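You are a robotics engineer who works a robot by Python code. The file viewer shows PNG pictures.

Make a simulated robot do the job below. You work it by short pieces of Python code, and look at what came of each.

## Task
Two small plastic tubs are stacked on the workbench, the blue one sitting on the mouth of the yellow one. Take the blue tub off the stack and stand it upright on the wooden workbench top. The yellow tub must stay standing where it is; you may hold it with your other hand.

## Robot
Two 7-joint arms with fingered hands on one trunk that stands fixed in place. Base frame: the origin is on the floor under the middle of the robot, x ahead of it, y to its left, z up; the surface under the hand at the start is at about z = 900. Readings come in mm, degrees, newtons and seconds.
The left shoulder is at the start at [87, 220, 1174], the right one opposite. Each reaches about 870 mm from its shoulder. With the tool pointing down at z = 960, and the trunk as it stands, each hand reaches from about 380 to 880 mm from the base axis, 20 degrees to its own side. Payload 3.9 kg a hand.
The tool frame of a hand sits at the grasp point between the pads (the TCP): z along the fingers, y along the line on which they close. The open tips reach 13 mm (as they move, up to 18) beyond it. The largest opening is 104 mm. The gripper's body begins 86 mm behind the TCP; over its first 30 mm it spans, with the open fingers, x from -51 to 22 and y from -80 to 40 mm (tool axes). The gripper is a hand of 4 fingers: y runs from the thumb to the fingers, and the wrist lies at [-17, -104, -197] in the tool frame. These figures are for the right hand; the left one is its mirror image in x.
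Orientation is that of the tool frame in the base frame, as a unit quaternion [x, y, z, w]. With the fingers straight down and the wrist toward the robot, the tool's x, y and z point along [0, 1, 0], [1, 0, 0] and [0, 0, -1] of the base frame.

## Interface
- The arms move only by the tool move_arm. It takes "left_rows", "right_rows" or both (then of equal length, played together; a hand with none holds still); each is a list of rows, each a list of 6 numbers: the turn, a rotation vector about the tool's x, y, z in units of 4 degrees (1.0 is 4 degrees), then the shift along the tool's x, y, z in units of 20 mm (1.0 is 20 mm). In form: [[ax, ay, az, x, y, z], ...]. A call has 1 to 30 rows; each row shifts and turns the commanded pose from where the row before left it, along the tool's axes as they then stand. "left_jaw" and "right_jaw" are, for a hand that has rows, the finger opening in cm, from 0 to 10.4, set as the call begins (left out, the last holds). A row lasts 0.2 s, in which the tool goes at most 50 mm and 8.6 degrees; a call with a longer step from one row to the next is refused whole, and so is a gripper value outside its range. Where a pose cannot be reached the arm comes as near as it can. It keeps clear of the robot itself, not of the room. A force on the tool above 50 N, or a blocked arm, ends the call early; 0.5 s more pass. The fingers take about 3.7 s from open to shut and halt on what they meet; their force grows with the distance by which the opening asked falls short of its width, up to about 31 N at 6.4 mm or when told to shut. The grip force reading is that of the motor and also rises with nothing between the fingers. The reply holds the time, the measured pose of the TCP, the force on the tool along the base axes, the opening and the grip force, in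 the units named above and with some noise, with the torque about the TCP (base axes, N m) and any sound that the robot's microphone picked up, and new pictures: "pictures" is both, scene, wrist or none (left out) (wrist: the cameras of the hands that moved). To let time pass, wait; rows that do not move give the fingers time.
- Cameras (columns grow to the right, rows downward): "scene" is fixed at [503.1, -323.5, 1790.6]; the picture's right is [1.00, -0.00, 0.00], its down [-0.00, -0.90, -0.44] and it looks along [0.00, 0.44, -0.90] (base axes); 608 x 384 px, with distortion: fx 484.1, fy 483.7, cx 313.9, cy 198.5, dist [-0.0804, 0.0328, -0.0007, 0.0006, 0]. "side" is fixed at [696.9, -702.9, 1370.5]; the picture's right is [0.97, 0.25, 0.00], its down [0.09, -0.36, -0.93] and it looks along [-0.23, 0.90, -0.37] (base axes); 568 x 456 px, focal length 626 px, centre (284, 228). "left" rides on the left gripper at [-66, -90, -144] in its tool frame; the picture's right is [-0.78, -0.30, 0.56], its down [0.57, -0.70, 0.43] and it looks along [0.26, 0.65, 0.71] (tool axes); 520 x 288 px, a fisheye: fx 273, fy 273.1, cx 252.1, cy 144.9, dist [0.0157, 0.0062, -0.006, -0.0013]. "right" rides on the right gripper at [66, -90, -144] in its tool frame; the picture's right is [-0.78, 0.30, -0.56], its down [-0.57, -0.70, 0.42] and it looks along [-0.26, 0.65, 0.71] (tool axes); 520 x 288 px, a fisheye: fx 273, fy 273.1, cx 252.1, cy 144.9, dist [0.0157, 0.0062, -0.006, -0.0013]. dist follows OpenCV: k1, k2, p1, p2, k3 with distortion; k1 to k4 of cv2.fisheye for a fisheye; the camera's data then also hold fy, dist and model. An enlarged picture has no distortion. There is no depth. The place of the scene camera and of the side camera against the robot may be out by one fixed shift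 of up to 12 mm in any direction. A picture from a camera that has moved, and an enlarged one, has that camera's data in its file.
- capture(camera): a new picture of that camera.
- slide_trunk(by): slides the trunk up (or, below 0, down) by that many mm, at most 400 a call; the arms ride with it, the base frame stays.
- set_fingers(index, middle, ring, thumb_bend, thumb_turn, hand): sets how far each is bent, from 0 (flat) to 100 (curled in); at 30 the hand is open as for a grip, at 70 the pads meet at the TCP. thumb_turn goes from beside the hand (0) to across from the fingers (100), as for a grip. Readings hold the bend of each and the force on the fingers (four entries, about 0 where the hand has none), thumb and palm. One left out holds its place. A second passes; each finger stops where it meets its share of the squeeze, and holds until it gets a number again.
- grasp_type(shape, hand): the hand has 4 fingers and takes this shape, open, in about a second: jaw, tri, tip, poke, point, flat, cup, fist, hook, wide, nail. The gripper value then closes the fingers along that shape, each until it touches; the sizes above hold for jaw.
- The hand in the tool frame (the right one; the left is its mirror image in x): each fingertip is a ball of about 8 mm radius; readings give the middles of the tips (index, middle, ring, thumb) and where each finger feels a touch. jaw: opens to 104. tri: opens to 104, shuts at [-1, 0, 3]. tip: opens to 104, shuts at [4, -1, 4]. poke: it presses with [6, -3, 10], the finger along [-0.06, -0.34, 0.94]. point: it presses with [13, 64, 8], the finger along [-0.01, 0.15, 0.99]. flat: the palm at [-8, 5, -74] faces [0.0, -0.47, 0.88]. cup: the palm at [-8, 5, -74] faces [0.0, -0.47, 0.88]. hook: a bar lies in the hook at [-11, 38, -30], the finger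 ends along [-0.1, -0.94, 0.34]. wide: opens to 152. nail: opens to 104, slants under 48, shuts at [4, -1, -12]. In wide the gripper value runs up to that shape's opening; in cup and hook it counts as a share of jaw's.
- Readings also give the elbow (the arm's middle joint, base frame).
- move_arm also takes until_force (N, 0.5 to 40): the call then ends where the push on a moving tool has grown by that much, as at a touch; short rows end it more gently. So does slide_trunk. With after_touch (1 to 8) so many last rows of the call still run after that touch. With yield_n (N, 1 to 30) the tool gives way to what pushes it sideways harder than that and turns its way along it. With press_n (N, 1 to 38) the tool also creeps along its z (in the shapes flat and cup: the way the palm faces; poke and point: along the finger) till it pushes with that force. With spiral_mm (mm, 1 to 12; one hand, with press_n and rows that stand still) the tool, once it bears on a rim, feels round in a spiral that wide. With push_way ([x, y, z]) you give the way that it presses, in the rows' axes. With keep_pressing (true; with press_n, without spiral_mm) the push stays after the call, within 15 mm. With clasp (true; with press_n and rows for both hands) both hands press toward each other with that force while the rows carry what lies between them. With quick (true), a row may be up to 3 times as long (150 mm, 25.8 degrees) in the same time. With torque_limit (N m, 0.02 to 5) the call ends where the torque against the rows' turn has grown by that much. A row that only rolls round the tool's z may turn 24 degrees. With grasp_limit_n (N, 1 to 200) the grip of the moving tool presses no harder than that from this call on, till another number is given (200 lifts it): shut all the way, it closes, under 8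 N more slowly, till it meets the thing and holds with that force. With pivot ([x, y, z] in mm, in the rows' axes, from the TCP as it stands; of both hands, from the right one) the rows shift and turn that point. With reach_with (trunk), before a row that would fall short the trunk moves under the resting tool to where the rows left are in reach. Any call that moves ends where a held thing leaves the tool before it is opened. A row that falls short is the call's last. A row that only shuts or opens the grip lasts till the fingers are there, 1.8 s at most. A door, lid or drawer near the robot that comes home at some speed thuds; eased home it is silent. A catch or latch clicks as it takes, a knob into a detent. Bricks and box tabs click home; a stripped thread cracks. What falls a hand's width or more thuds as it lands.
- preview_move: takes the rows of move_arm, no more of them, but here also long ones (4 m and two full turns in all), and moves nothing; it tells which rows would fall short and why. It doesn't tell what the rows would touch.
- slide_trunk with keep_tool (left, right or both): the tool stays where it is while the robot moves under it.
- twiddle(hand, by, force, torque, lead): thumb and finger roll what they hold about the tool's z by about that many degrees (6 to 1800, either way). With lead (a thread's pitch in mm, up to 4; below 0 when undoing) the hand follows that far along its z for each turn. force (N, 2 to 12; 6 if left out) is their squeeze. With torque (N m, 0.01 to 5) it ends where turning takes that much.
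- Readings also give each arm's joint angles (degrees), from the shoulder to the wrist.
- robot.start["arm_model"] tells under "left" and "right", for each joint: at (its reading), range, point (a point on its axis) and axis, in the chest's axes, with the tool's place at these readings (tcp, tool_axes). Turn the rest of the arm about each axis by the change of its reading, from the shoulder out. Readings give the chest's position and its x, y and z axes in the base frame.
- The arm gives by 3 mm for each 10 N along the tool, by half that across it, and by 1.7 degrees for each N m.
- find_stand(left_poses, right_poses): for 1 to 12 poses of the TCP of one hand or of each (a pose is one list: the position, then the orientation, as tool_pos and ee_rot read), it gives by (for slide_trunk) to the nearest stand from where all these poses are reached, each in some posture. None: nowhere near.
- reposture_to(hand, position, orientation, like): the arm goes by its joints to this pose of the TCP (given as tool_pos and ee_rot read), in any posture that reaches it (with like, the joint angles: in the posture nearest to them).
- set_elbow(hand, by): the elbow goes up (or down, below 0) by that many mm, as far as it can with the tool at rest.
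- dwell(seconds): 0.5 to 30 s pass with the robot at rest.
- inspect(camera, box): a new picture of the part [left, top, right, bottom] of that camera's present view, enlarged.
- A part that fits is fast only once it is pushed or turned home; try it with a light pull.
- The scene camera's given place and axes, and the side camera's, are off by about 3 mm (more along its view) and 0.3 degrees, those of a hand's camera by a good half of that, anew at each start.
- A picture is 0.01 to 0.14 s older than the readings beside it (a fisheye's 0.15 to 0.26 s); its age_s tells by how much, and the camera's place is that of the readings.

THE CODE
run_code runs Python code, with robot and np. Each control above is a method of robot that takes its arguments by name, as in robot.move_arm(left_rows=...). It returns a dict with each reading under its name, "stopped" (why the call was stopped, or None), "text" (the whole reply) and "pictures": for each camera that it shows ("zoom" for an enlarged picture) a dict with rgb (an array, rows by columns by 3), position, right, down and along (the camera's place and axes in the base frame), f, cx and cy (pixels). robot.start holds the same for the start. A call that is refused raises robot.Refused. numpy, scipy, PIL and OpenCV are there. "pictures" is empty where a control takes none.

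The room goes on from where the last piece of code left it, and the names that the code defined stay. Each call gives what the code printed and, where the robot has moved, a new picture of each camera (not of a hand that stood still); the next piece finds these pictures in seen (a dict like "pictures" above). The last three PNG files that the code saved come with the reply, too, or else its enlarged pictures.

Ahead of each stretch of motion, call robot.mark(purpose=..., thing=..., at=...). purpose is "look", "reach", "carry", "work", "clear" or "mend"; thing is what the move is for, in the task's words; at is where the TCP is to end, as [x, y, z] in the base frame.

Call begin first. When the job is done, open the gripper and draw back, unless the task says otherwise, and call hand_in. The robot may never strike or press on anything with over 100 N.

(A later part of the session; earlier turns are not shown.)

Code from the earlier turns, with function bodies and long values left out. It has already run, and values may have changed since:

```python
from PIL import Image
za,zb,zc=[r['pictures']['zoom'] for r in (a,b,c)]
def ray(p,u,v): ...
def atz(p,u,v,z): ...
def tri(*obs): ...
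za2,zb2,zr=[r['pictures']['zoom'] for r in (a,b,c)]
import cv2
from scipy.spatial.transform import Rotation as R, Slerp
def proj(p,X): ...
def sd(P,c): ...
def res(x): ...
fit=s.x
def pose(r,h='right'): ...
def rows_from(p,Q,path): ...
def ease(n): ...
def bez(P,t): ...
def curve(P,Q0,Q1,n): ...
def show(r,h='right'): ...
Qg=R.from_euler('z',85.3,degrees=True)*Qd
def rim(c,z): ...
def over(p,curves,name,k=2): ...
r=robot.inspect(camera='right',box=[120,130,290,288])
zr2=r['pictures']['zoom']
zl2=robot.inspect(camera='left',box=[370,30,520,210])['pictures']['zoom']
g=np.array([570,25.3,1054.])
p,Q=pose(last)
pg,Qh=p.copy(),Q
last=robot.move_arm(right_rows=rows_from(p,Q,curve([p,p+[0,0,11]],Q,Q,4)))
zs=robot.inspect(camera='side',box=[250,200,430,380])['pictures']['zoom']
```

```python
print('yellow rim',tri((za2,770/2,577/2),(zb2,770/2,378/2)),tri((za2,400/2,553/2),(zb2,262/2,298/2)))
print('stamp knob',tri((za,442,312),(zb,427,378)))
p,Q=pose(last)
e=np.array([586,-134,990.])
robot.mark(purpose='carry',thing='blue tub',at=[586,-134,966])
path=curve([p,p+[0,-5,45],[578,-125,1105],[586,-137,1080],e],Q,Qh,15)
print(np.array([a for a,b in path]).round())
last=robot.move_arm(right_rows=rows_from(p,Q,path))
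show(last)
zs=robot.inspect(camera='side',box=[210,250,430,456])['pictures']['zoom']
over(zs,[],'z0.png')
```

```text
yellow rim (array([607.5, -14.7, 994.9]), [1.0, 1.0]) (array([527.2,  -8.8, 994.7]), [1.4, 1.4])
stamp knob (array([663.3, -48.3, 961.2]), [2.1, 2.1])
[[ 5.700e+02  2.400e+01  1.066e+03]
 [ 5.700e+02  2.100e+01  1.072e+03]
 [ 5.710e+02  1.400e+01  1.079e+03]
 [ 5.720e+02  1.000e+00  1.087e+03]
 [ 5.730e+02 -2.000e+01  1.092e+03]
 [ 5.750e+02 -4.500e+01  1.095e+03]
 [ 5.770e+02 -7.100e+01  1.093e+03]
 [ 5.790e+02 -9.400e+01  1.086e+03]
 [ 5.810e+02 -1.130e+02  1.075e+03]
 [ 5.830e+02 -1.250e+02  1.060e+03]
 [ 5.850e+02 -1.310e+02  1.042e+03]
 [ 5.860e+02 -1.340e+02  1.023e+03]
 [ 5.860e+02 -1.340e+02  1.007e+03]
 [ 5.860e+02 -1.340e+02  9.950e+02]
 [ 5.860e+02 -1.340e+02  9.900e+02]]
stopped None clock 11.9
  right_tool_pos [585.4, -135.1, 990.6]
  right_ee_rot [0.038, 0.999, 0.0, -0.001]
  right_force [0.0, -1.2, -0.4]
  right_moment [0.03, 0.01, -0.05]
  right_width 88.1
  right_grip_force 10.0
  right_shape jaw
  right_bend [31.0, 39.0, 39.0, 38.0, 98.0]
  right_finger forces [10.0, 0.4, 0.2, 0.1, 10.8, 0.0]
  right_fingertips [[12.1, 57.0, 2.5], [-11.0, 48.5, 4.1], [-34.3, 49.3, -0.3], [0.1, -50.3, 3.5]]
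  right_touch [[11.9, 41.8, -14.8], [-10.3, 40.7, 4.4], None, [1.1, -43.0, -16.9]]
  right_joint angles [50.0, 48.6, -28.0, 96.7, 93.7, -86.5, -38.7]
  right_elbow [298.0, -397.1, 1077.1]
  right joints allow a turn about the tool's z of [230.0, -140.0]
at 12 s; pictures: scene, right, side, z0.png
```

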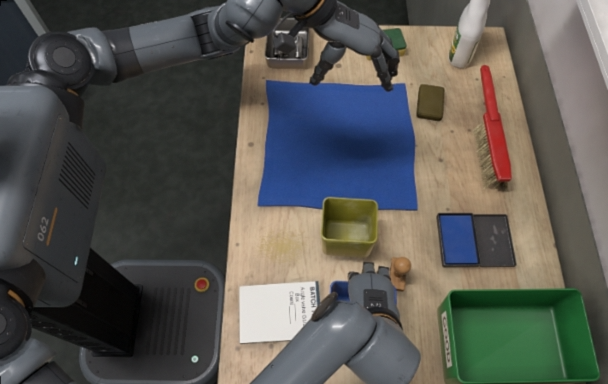

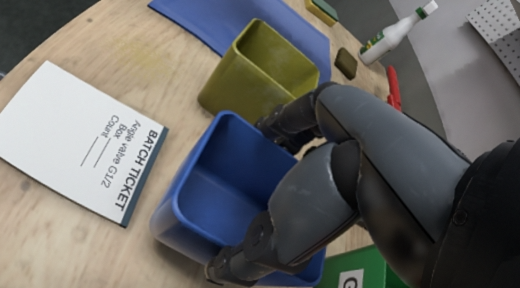

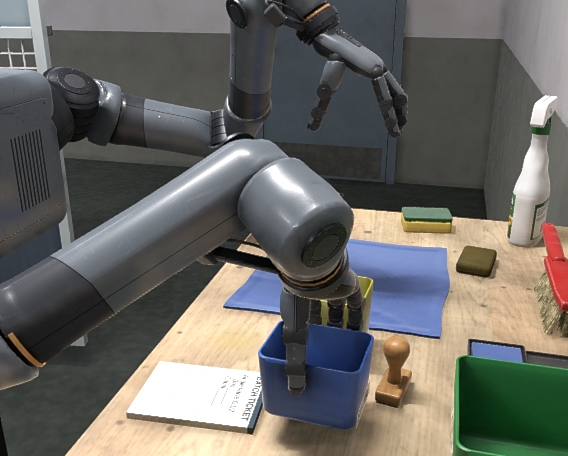

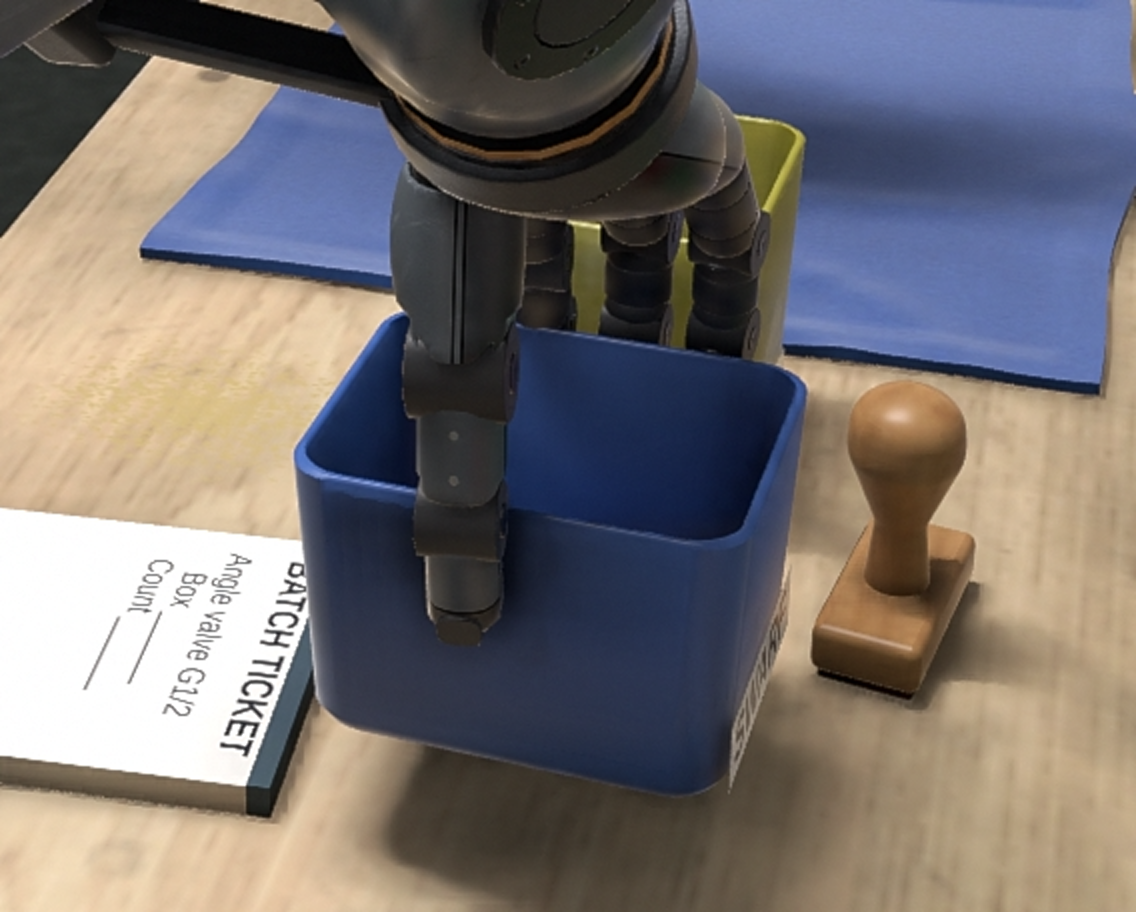

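```python
robot.mark(purpose='carry',thing='blue tub',at=[586,-134,961])
p,Q=pose(last)
path=[(np.array([p[0],p[1],z]),Q) for z in (985,979,973,968,965,963,961,959,957,955)]
last=robot.move_arm(right_rows=rows_from(p,Q,path),until_force=2.5)
show(last)
zs=robot.inspect(camera='side',box=[210,250,430,456])['pictures']['zoom']
over(zs,[],'z0.png')
```

```text
stopped stopped in row 10 (right hand): the force on the tool changed by as much as was asked; the commanded pose now lies on the row's line, as far along as the tool got clock 14.6
  right_tool_pos [586.1, -134.5, 959.0]
  right_ee_rot [0.038, 0.999, 0.001, -0.001]
  right_force [0.2, 0.1, 0.8]
  right_moment [0.09, 0.01, 0.03]
  right_width 88.1
  right_grip_force 9.4
  right_shape jaw
  right_bend [31.0, 38.0, 38.0, 39.0, 99.0]
  right_finger forces [6.2, 1.6, 1.3, 0.0, 8.3, 0.0]
  right_fingertips [[11.7, 59.2, 3.4], [-11.2, 50.0, 4.9], [-34.0, 50.1, 0.9], [-0.2, -47.3, 3.4]]
  right_touch [[11.6, 43.7, -15.7], [-11.6, 42.3, 4.2], [-34.5, 44.1, 0.1], [1.1, -40.4, -17.2]]
  right_joint angles [47.7, 48.4, -30.0, 96.4, 92.5, -83.4, -40.9]
  right_elbow [289.3, -396.0, 1070.8]
  right joints allow a turn about the tool's z of [190.0, -140.0]
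at 15 s; pictures: scene, right, side, z0.png
```

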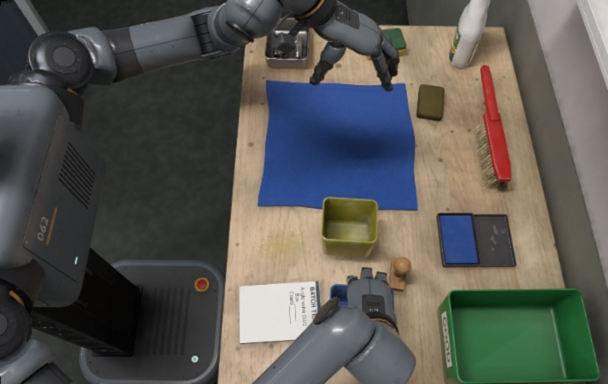

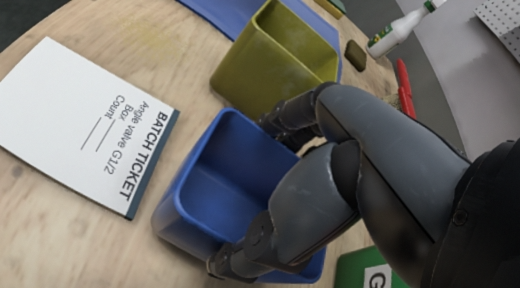

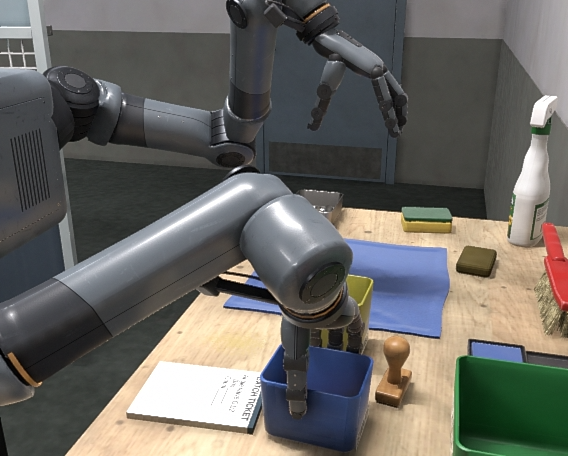

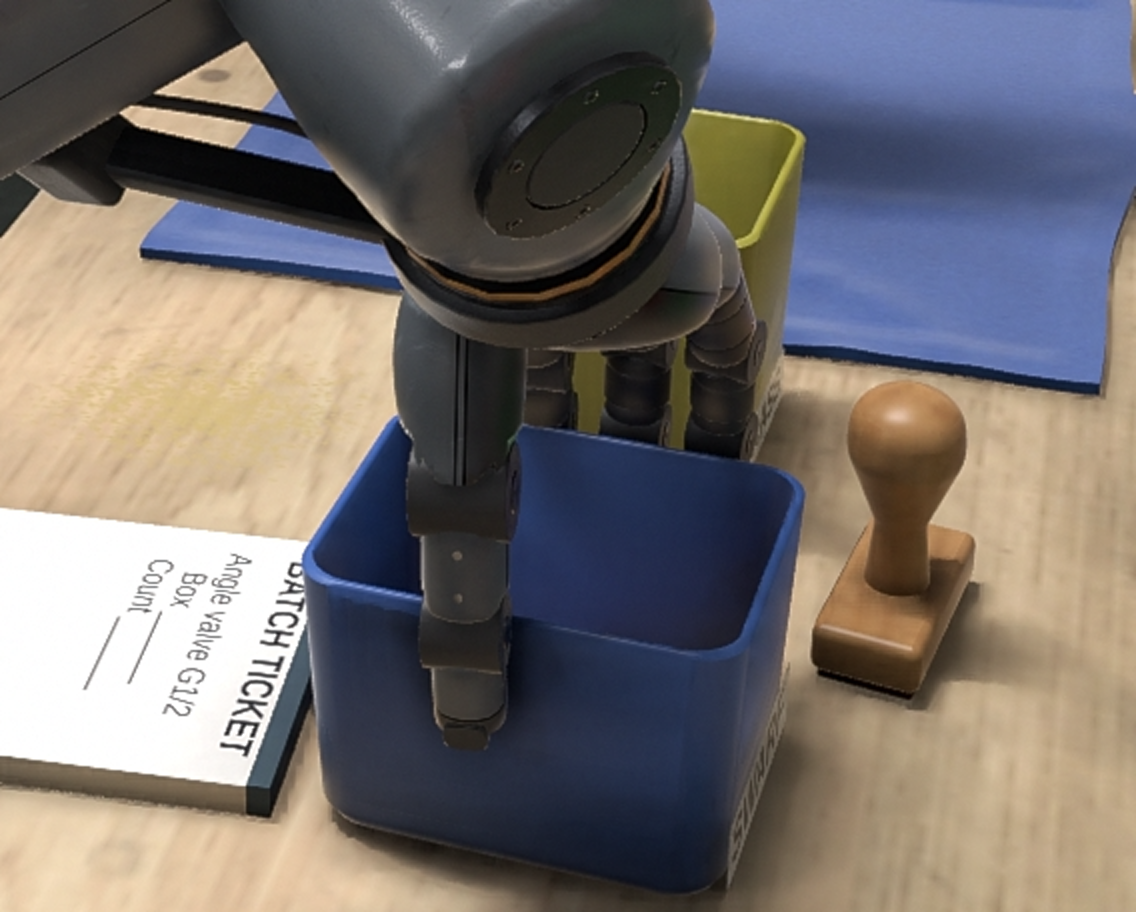

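```python
e=np.array([540,-230,1130.])
robot.mark(purpose='clear',thing='blue tub',at=e.tolist())
last=robot.move_arm(right_rows=[[0]*6],right_jaw=10.4)
show(last)
if last['right_width']>100 and max(last['right_finger forces'])<2:
    p,Q=pose(last)
    path=curve([p,p+[0,6,70],p+[0,2,150],e],Q,Q,11)
    last=robot.move_arm(right_rows=rows_from(p,Q,path))
    show(last)
zs=robot.inspect(camera='side',box=[210,250,430,456])['pictures']['zoom']
over(zs,[],'z0.png')
zt=robot.inspect(camera='scene',box=[260,180,450,384])['pictures']['zoom']
over(zt,[],'z1.png')
zl=robot.inspect(camera='left',box=[370,30,520,230])['pictures']['zoom']
over(zl,[],'z2.png')
```

```text
stopped None clock 16.2
  right_tool_pos [586.9, -133.7, 957.1]
  right_ee_rot [0.038, 0.999, 0.0, -0.001]
  right_force [-0.6, 0.0, 0.4]
  right_mean force [0.02, 0.32, 0.76]
  right_moment [-0.01, 0.01, 0.01]
  right_width 98.8
  right_grip_force 0.0
  right_shape jaw
  right_bend [30.0, 30.0, 30.0, 32.0, 98.0]
  right_finger forces [0.0, 0.0, 0.0, 0.0, 0.2, 0.0]
  right_fingertips [[12.4, 58.7, 3.3], [-11.1, 58.8, 4.5], [-35.5, 59.5, 0.8], [0.0, -60.8, 0.9]]
  right_joint angles [47.7, 48.4, -30.1, 96.4, 92.4, -83.5, -40.9]
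  right_elbow [289.3, -396.0, 1070.8]
  right joints allow a turn about the tool's z of [190.0, -140.0]
at 16 s; pictures: scene, right, side, z0.png, z1.png, z2.png
```

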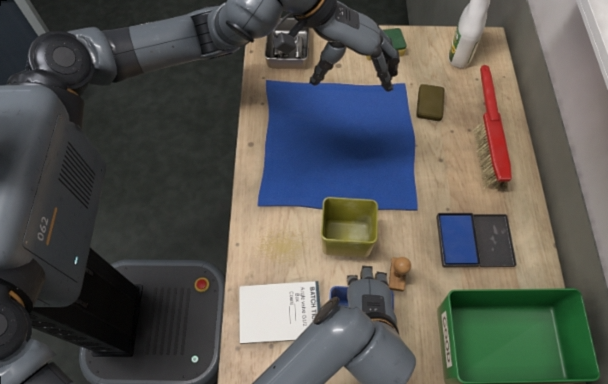

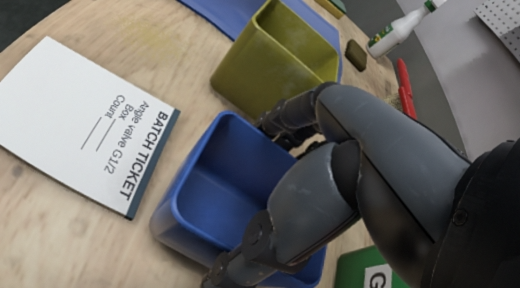

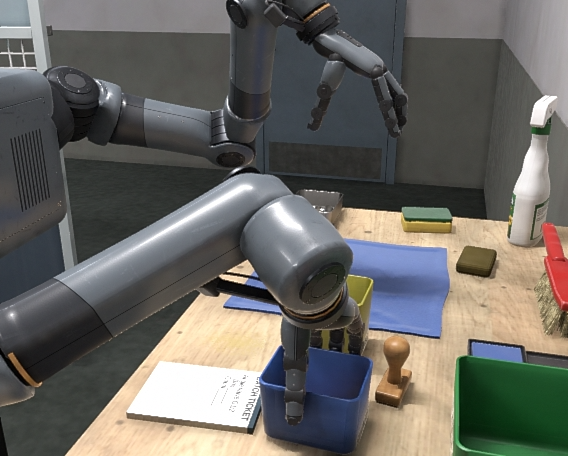

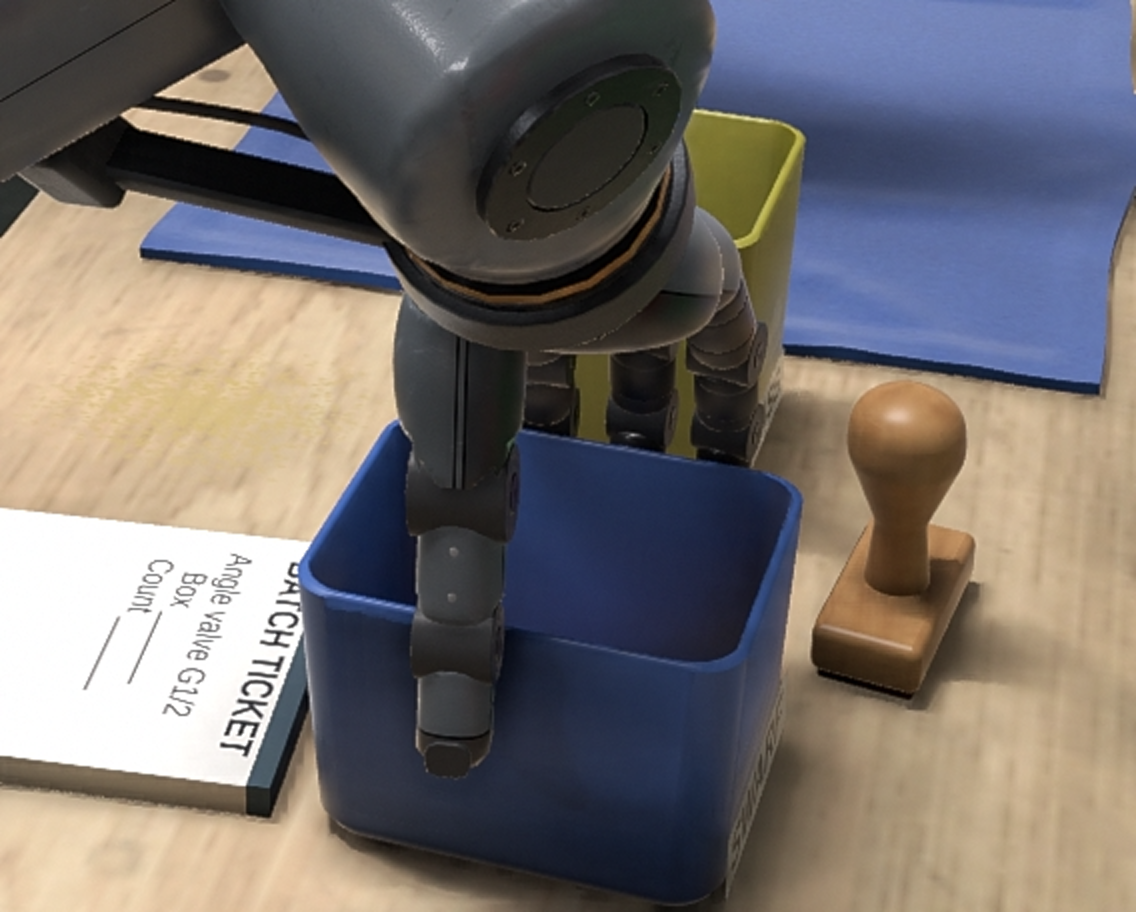

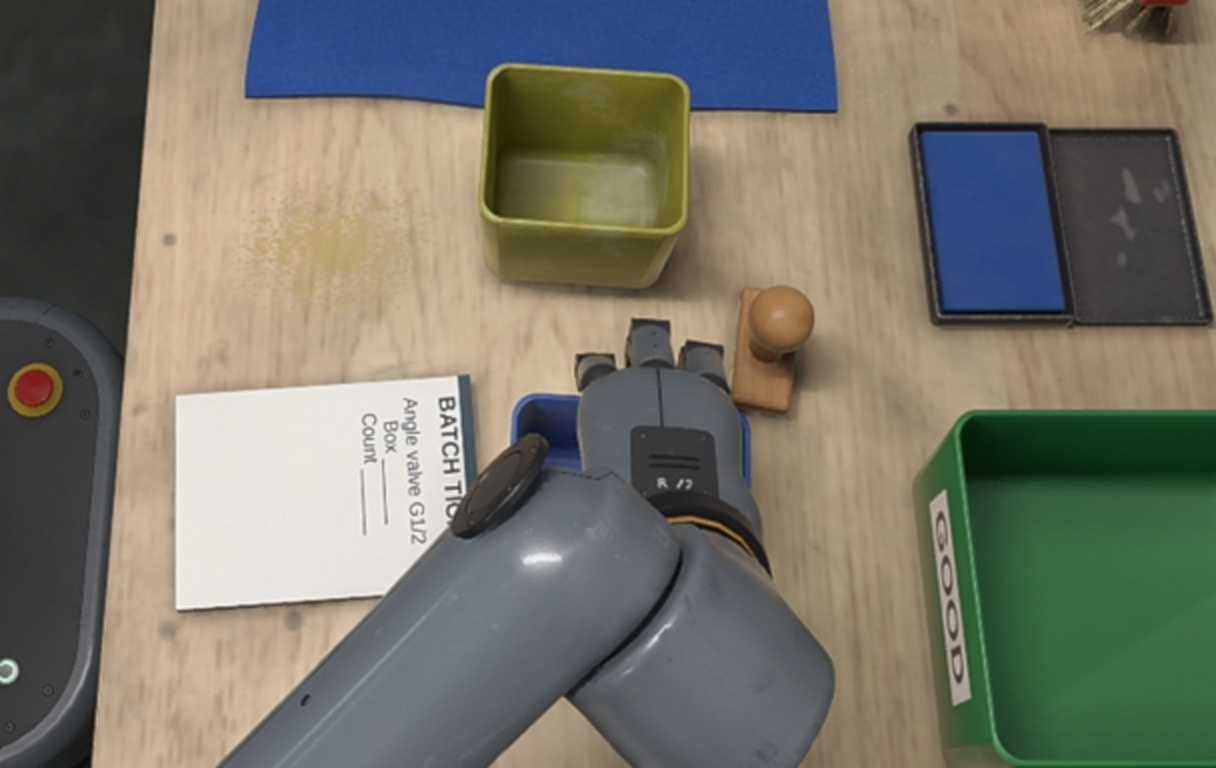

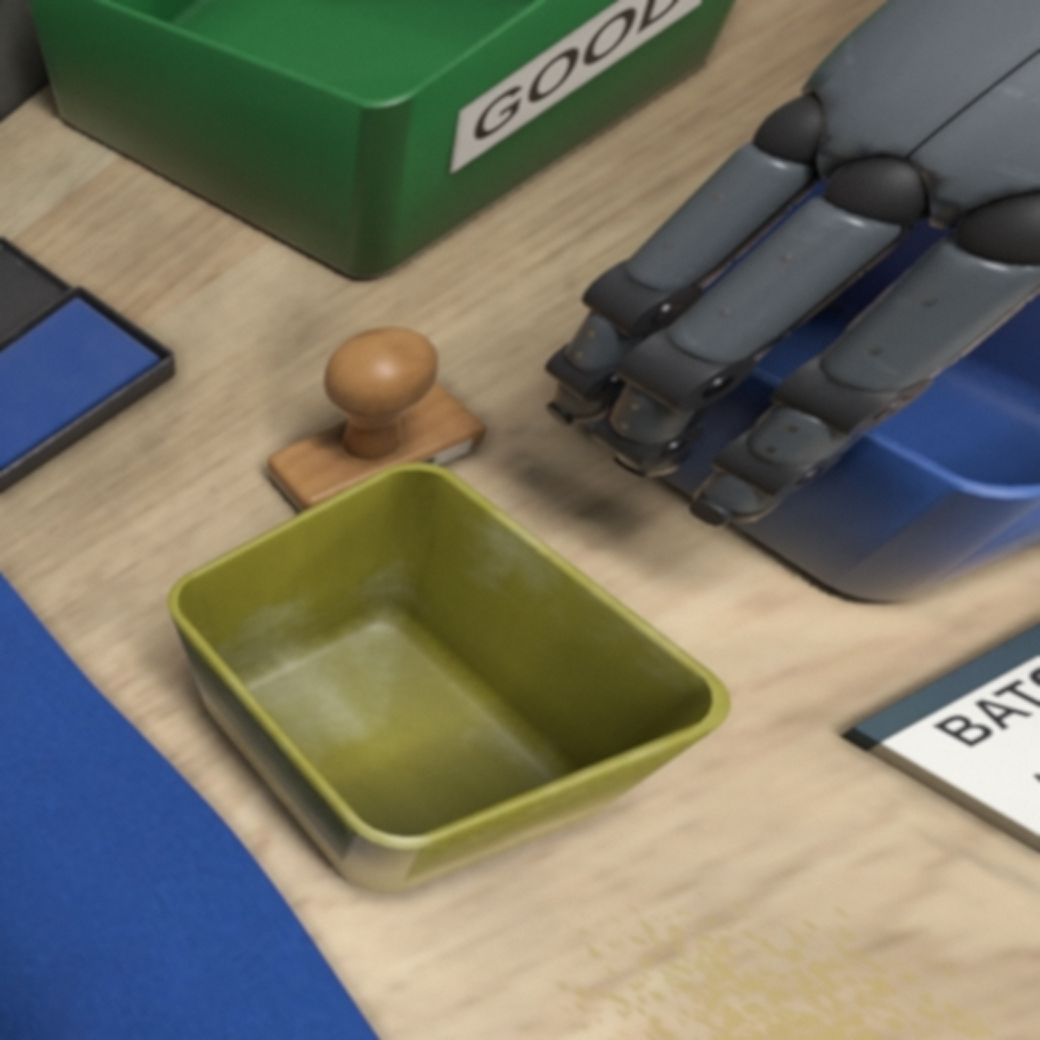

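```python
robot.mark(purpose='clear',thing='blue tub',at=e.tolist())
p,Q=pose(last)
path=curve([p,p+[0,5,70],p+[0,2,150],e],Q,Q,11)
last=robot.move_arm(right_rows=rows_from(p,Q,path))
show(last)
zs=robot.inspect(camera='side',box=[210,250,430,456])['pictures']['zoom']
over(zs,[],'z0.png')
zt=robot.inspect(camera='right',box=[60,60,330,288])['pictures']['zoom']
over(zt,[],'z1.png')
```

```text
stopped None clock 18.9
  right_tool_pos [538.7, -230.5, 1130.9]
  right_ee_rot [0.038, 0.999, 0.0, -0.001]
  right_force [-0.1, 0.6, -0.1]
  right_moment [0.0, 0.0, 0.01]
  right_width 95.0
  right_grip_force 0.0
  right_shape jaw
  right_bend [30.0, 30.0, 30.0, 25.0, 98.0]
  right_finger forces [0.0, 0.0, 0.0, 0.0, 0.1, 0.1]
  right_fingertips [[12.4, 58.7, 3.3], [-11.1, 58.8, 4.5], [-35.5, 59.5, 0.8], [0.0, -60.8, 0.9]]
  right_joint angles [53.1, 61.9, -12.4, 98.8, 109.7, -101.6, -35.9]
  right_elbow [272.5, -440.9, 1134.6]
  right joints allow a turn about the tool's z of [230.0, -120.0]
at 20 s; pictures: scene, right, side, z0.png, z1.png
```

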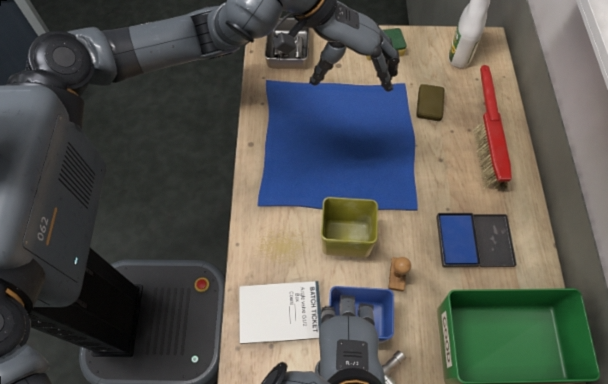

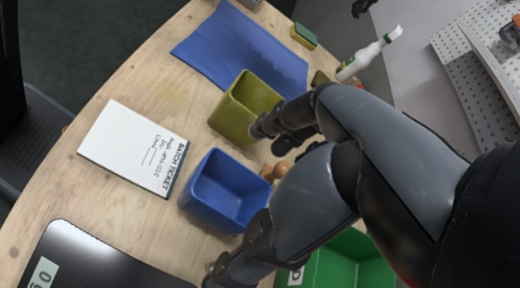

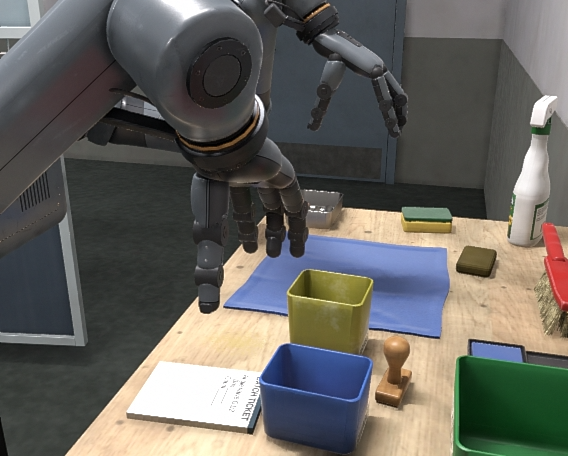

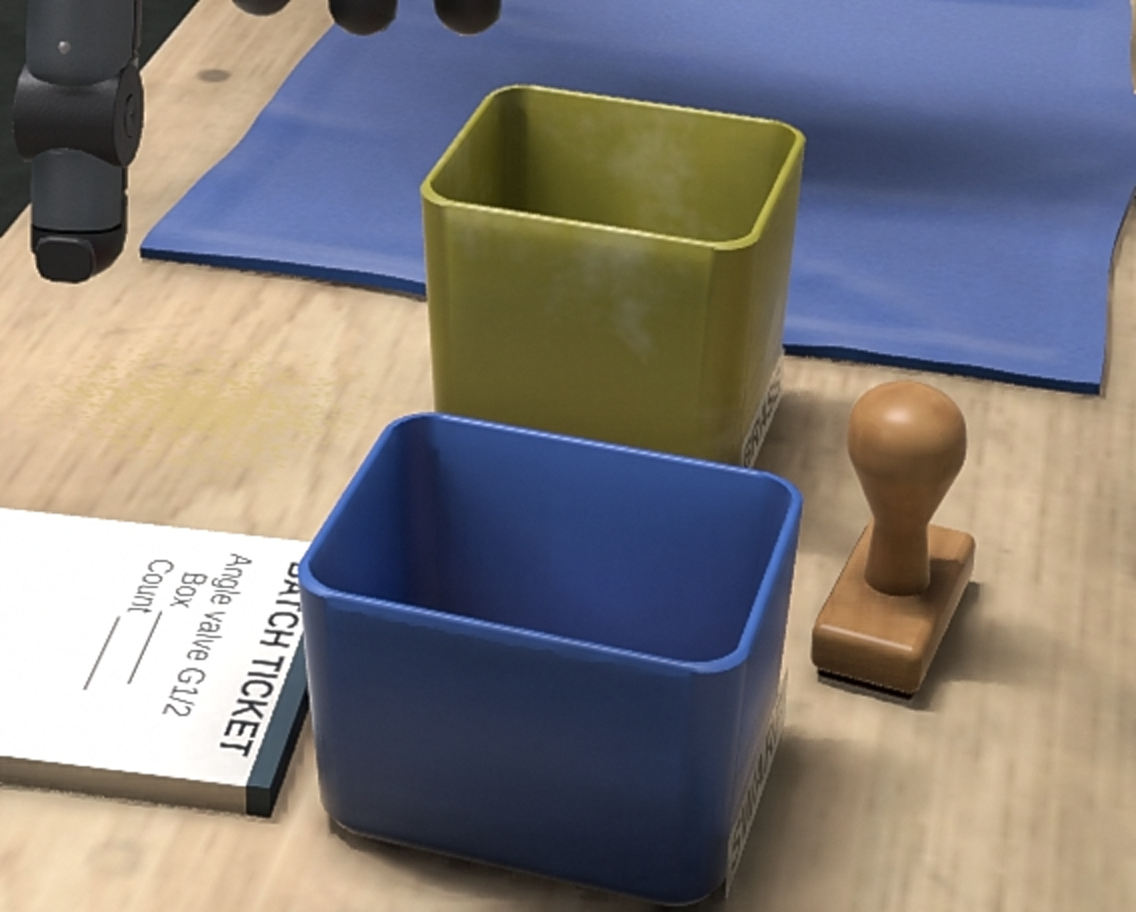

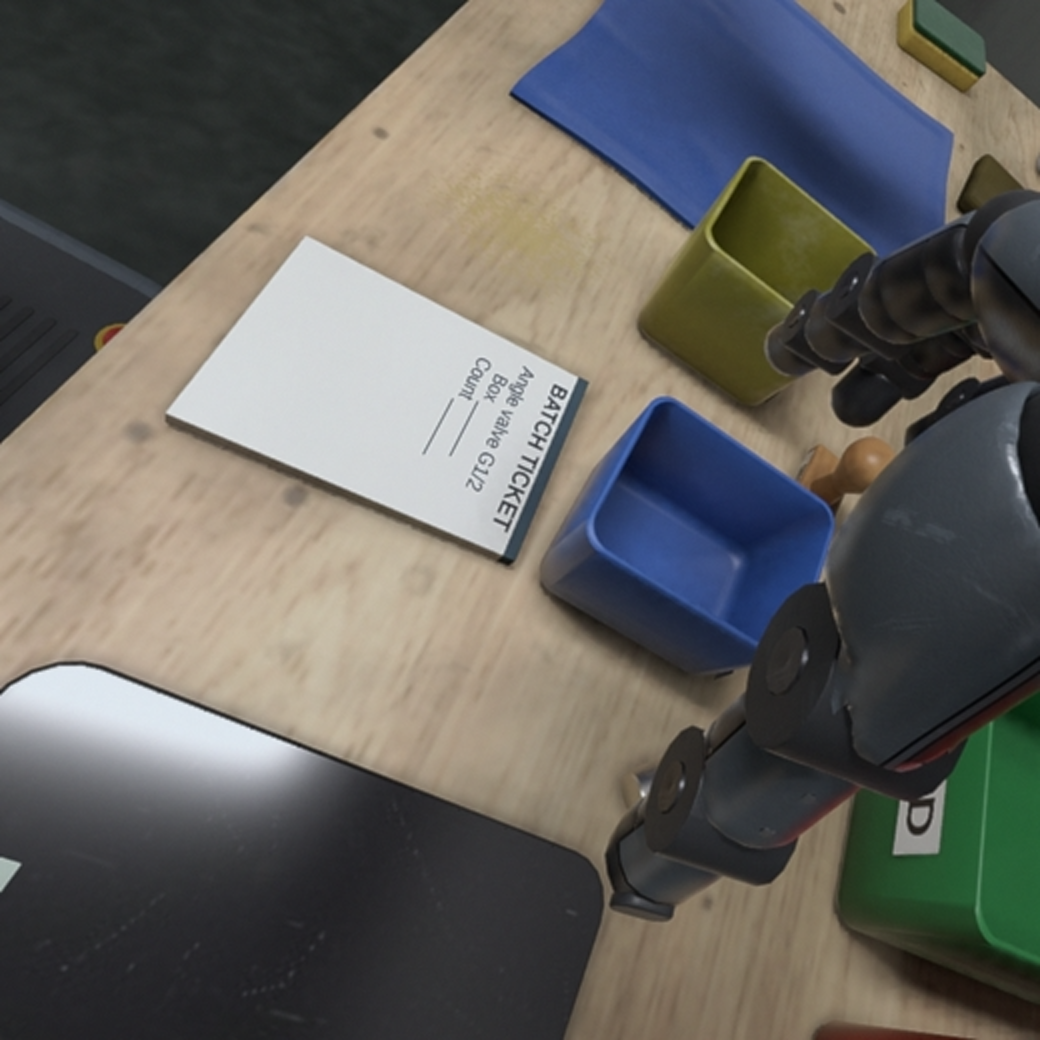

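Request:
hand_in()

```text
Handed in.
```

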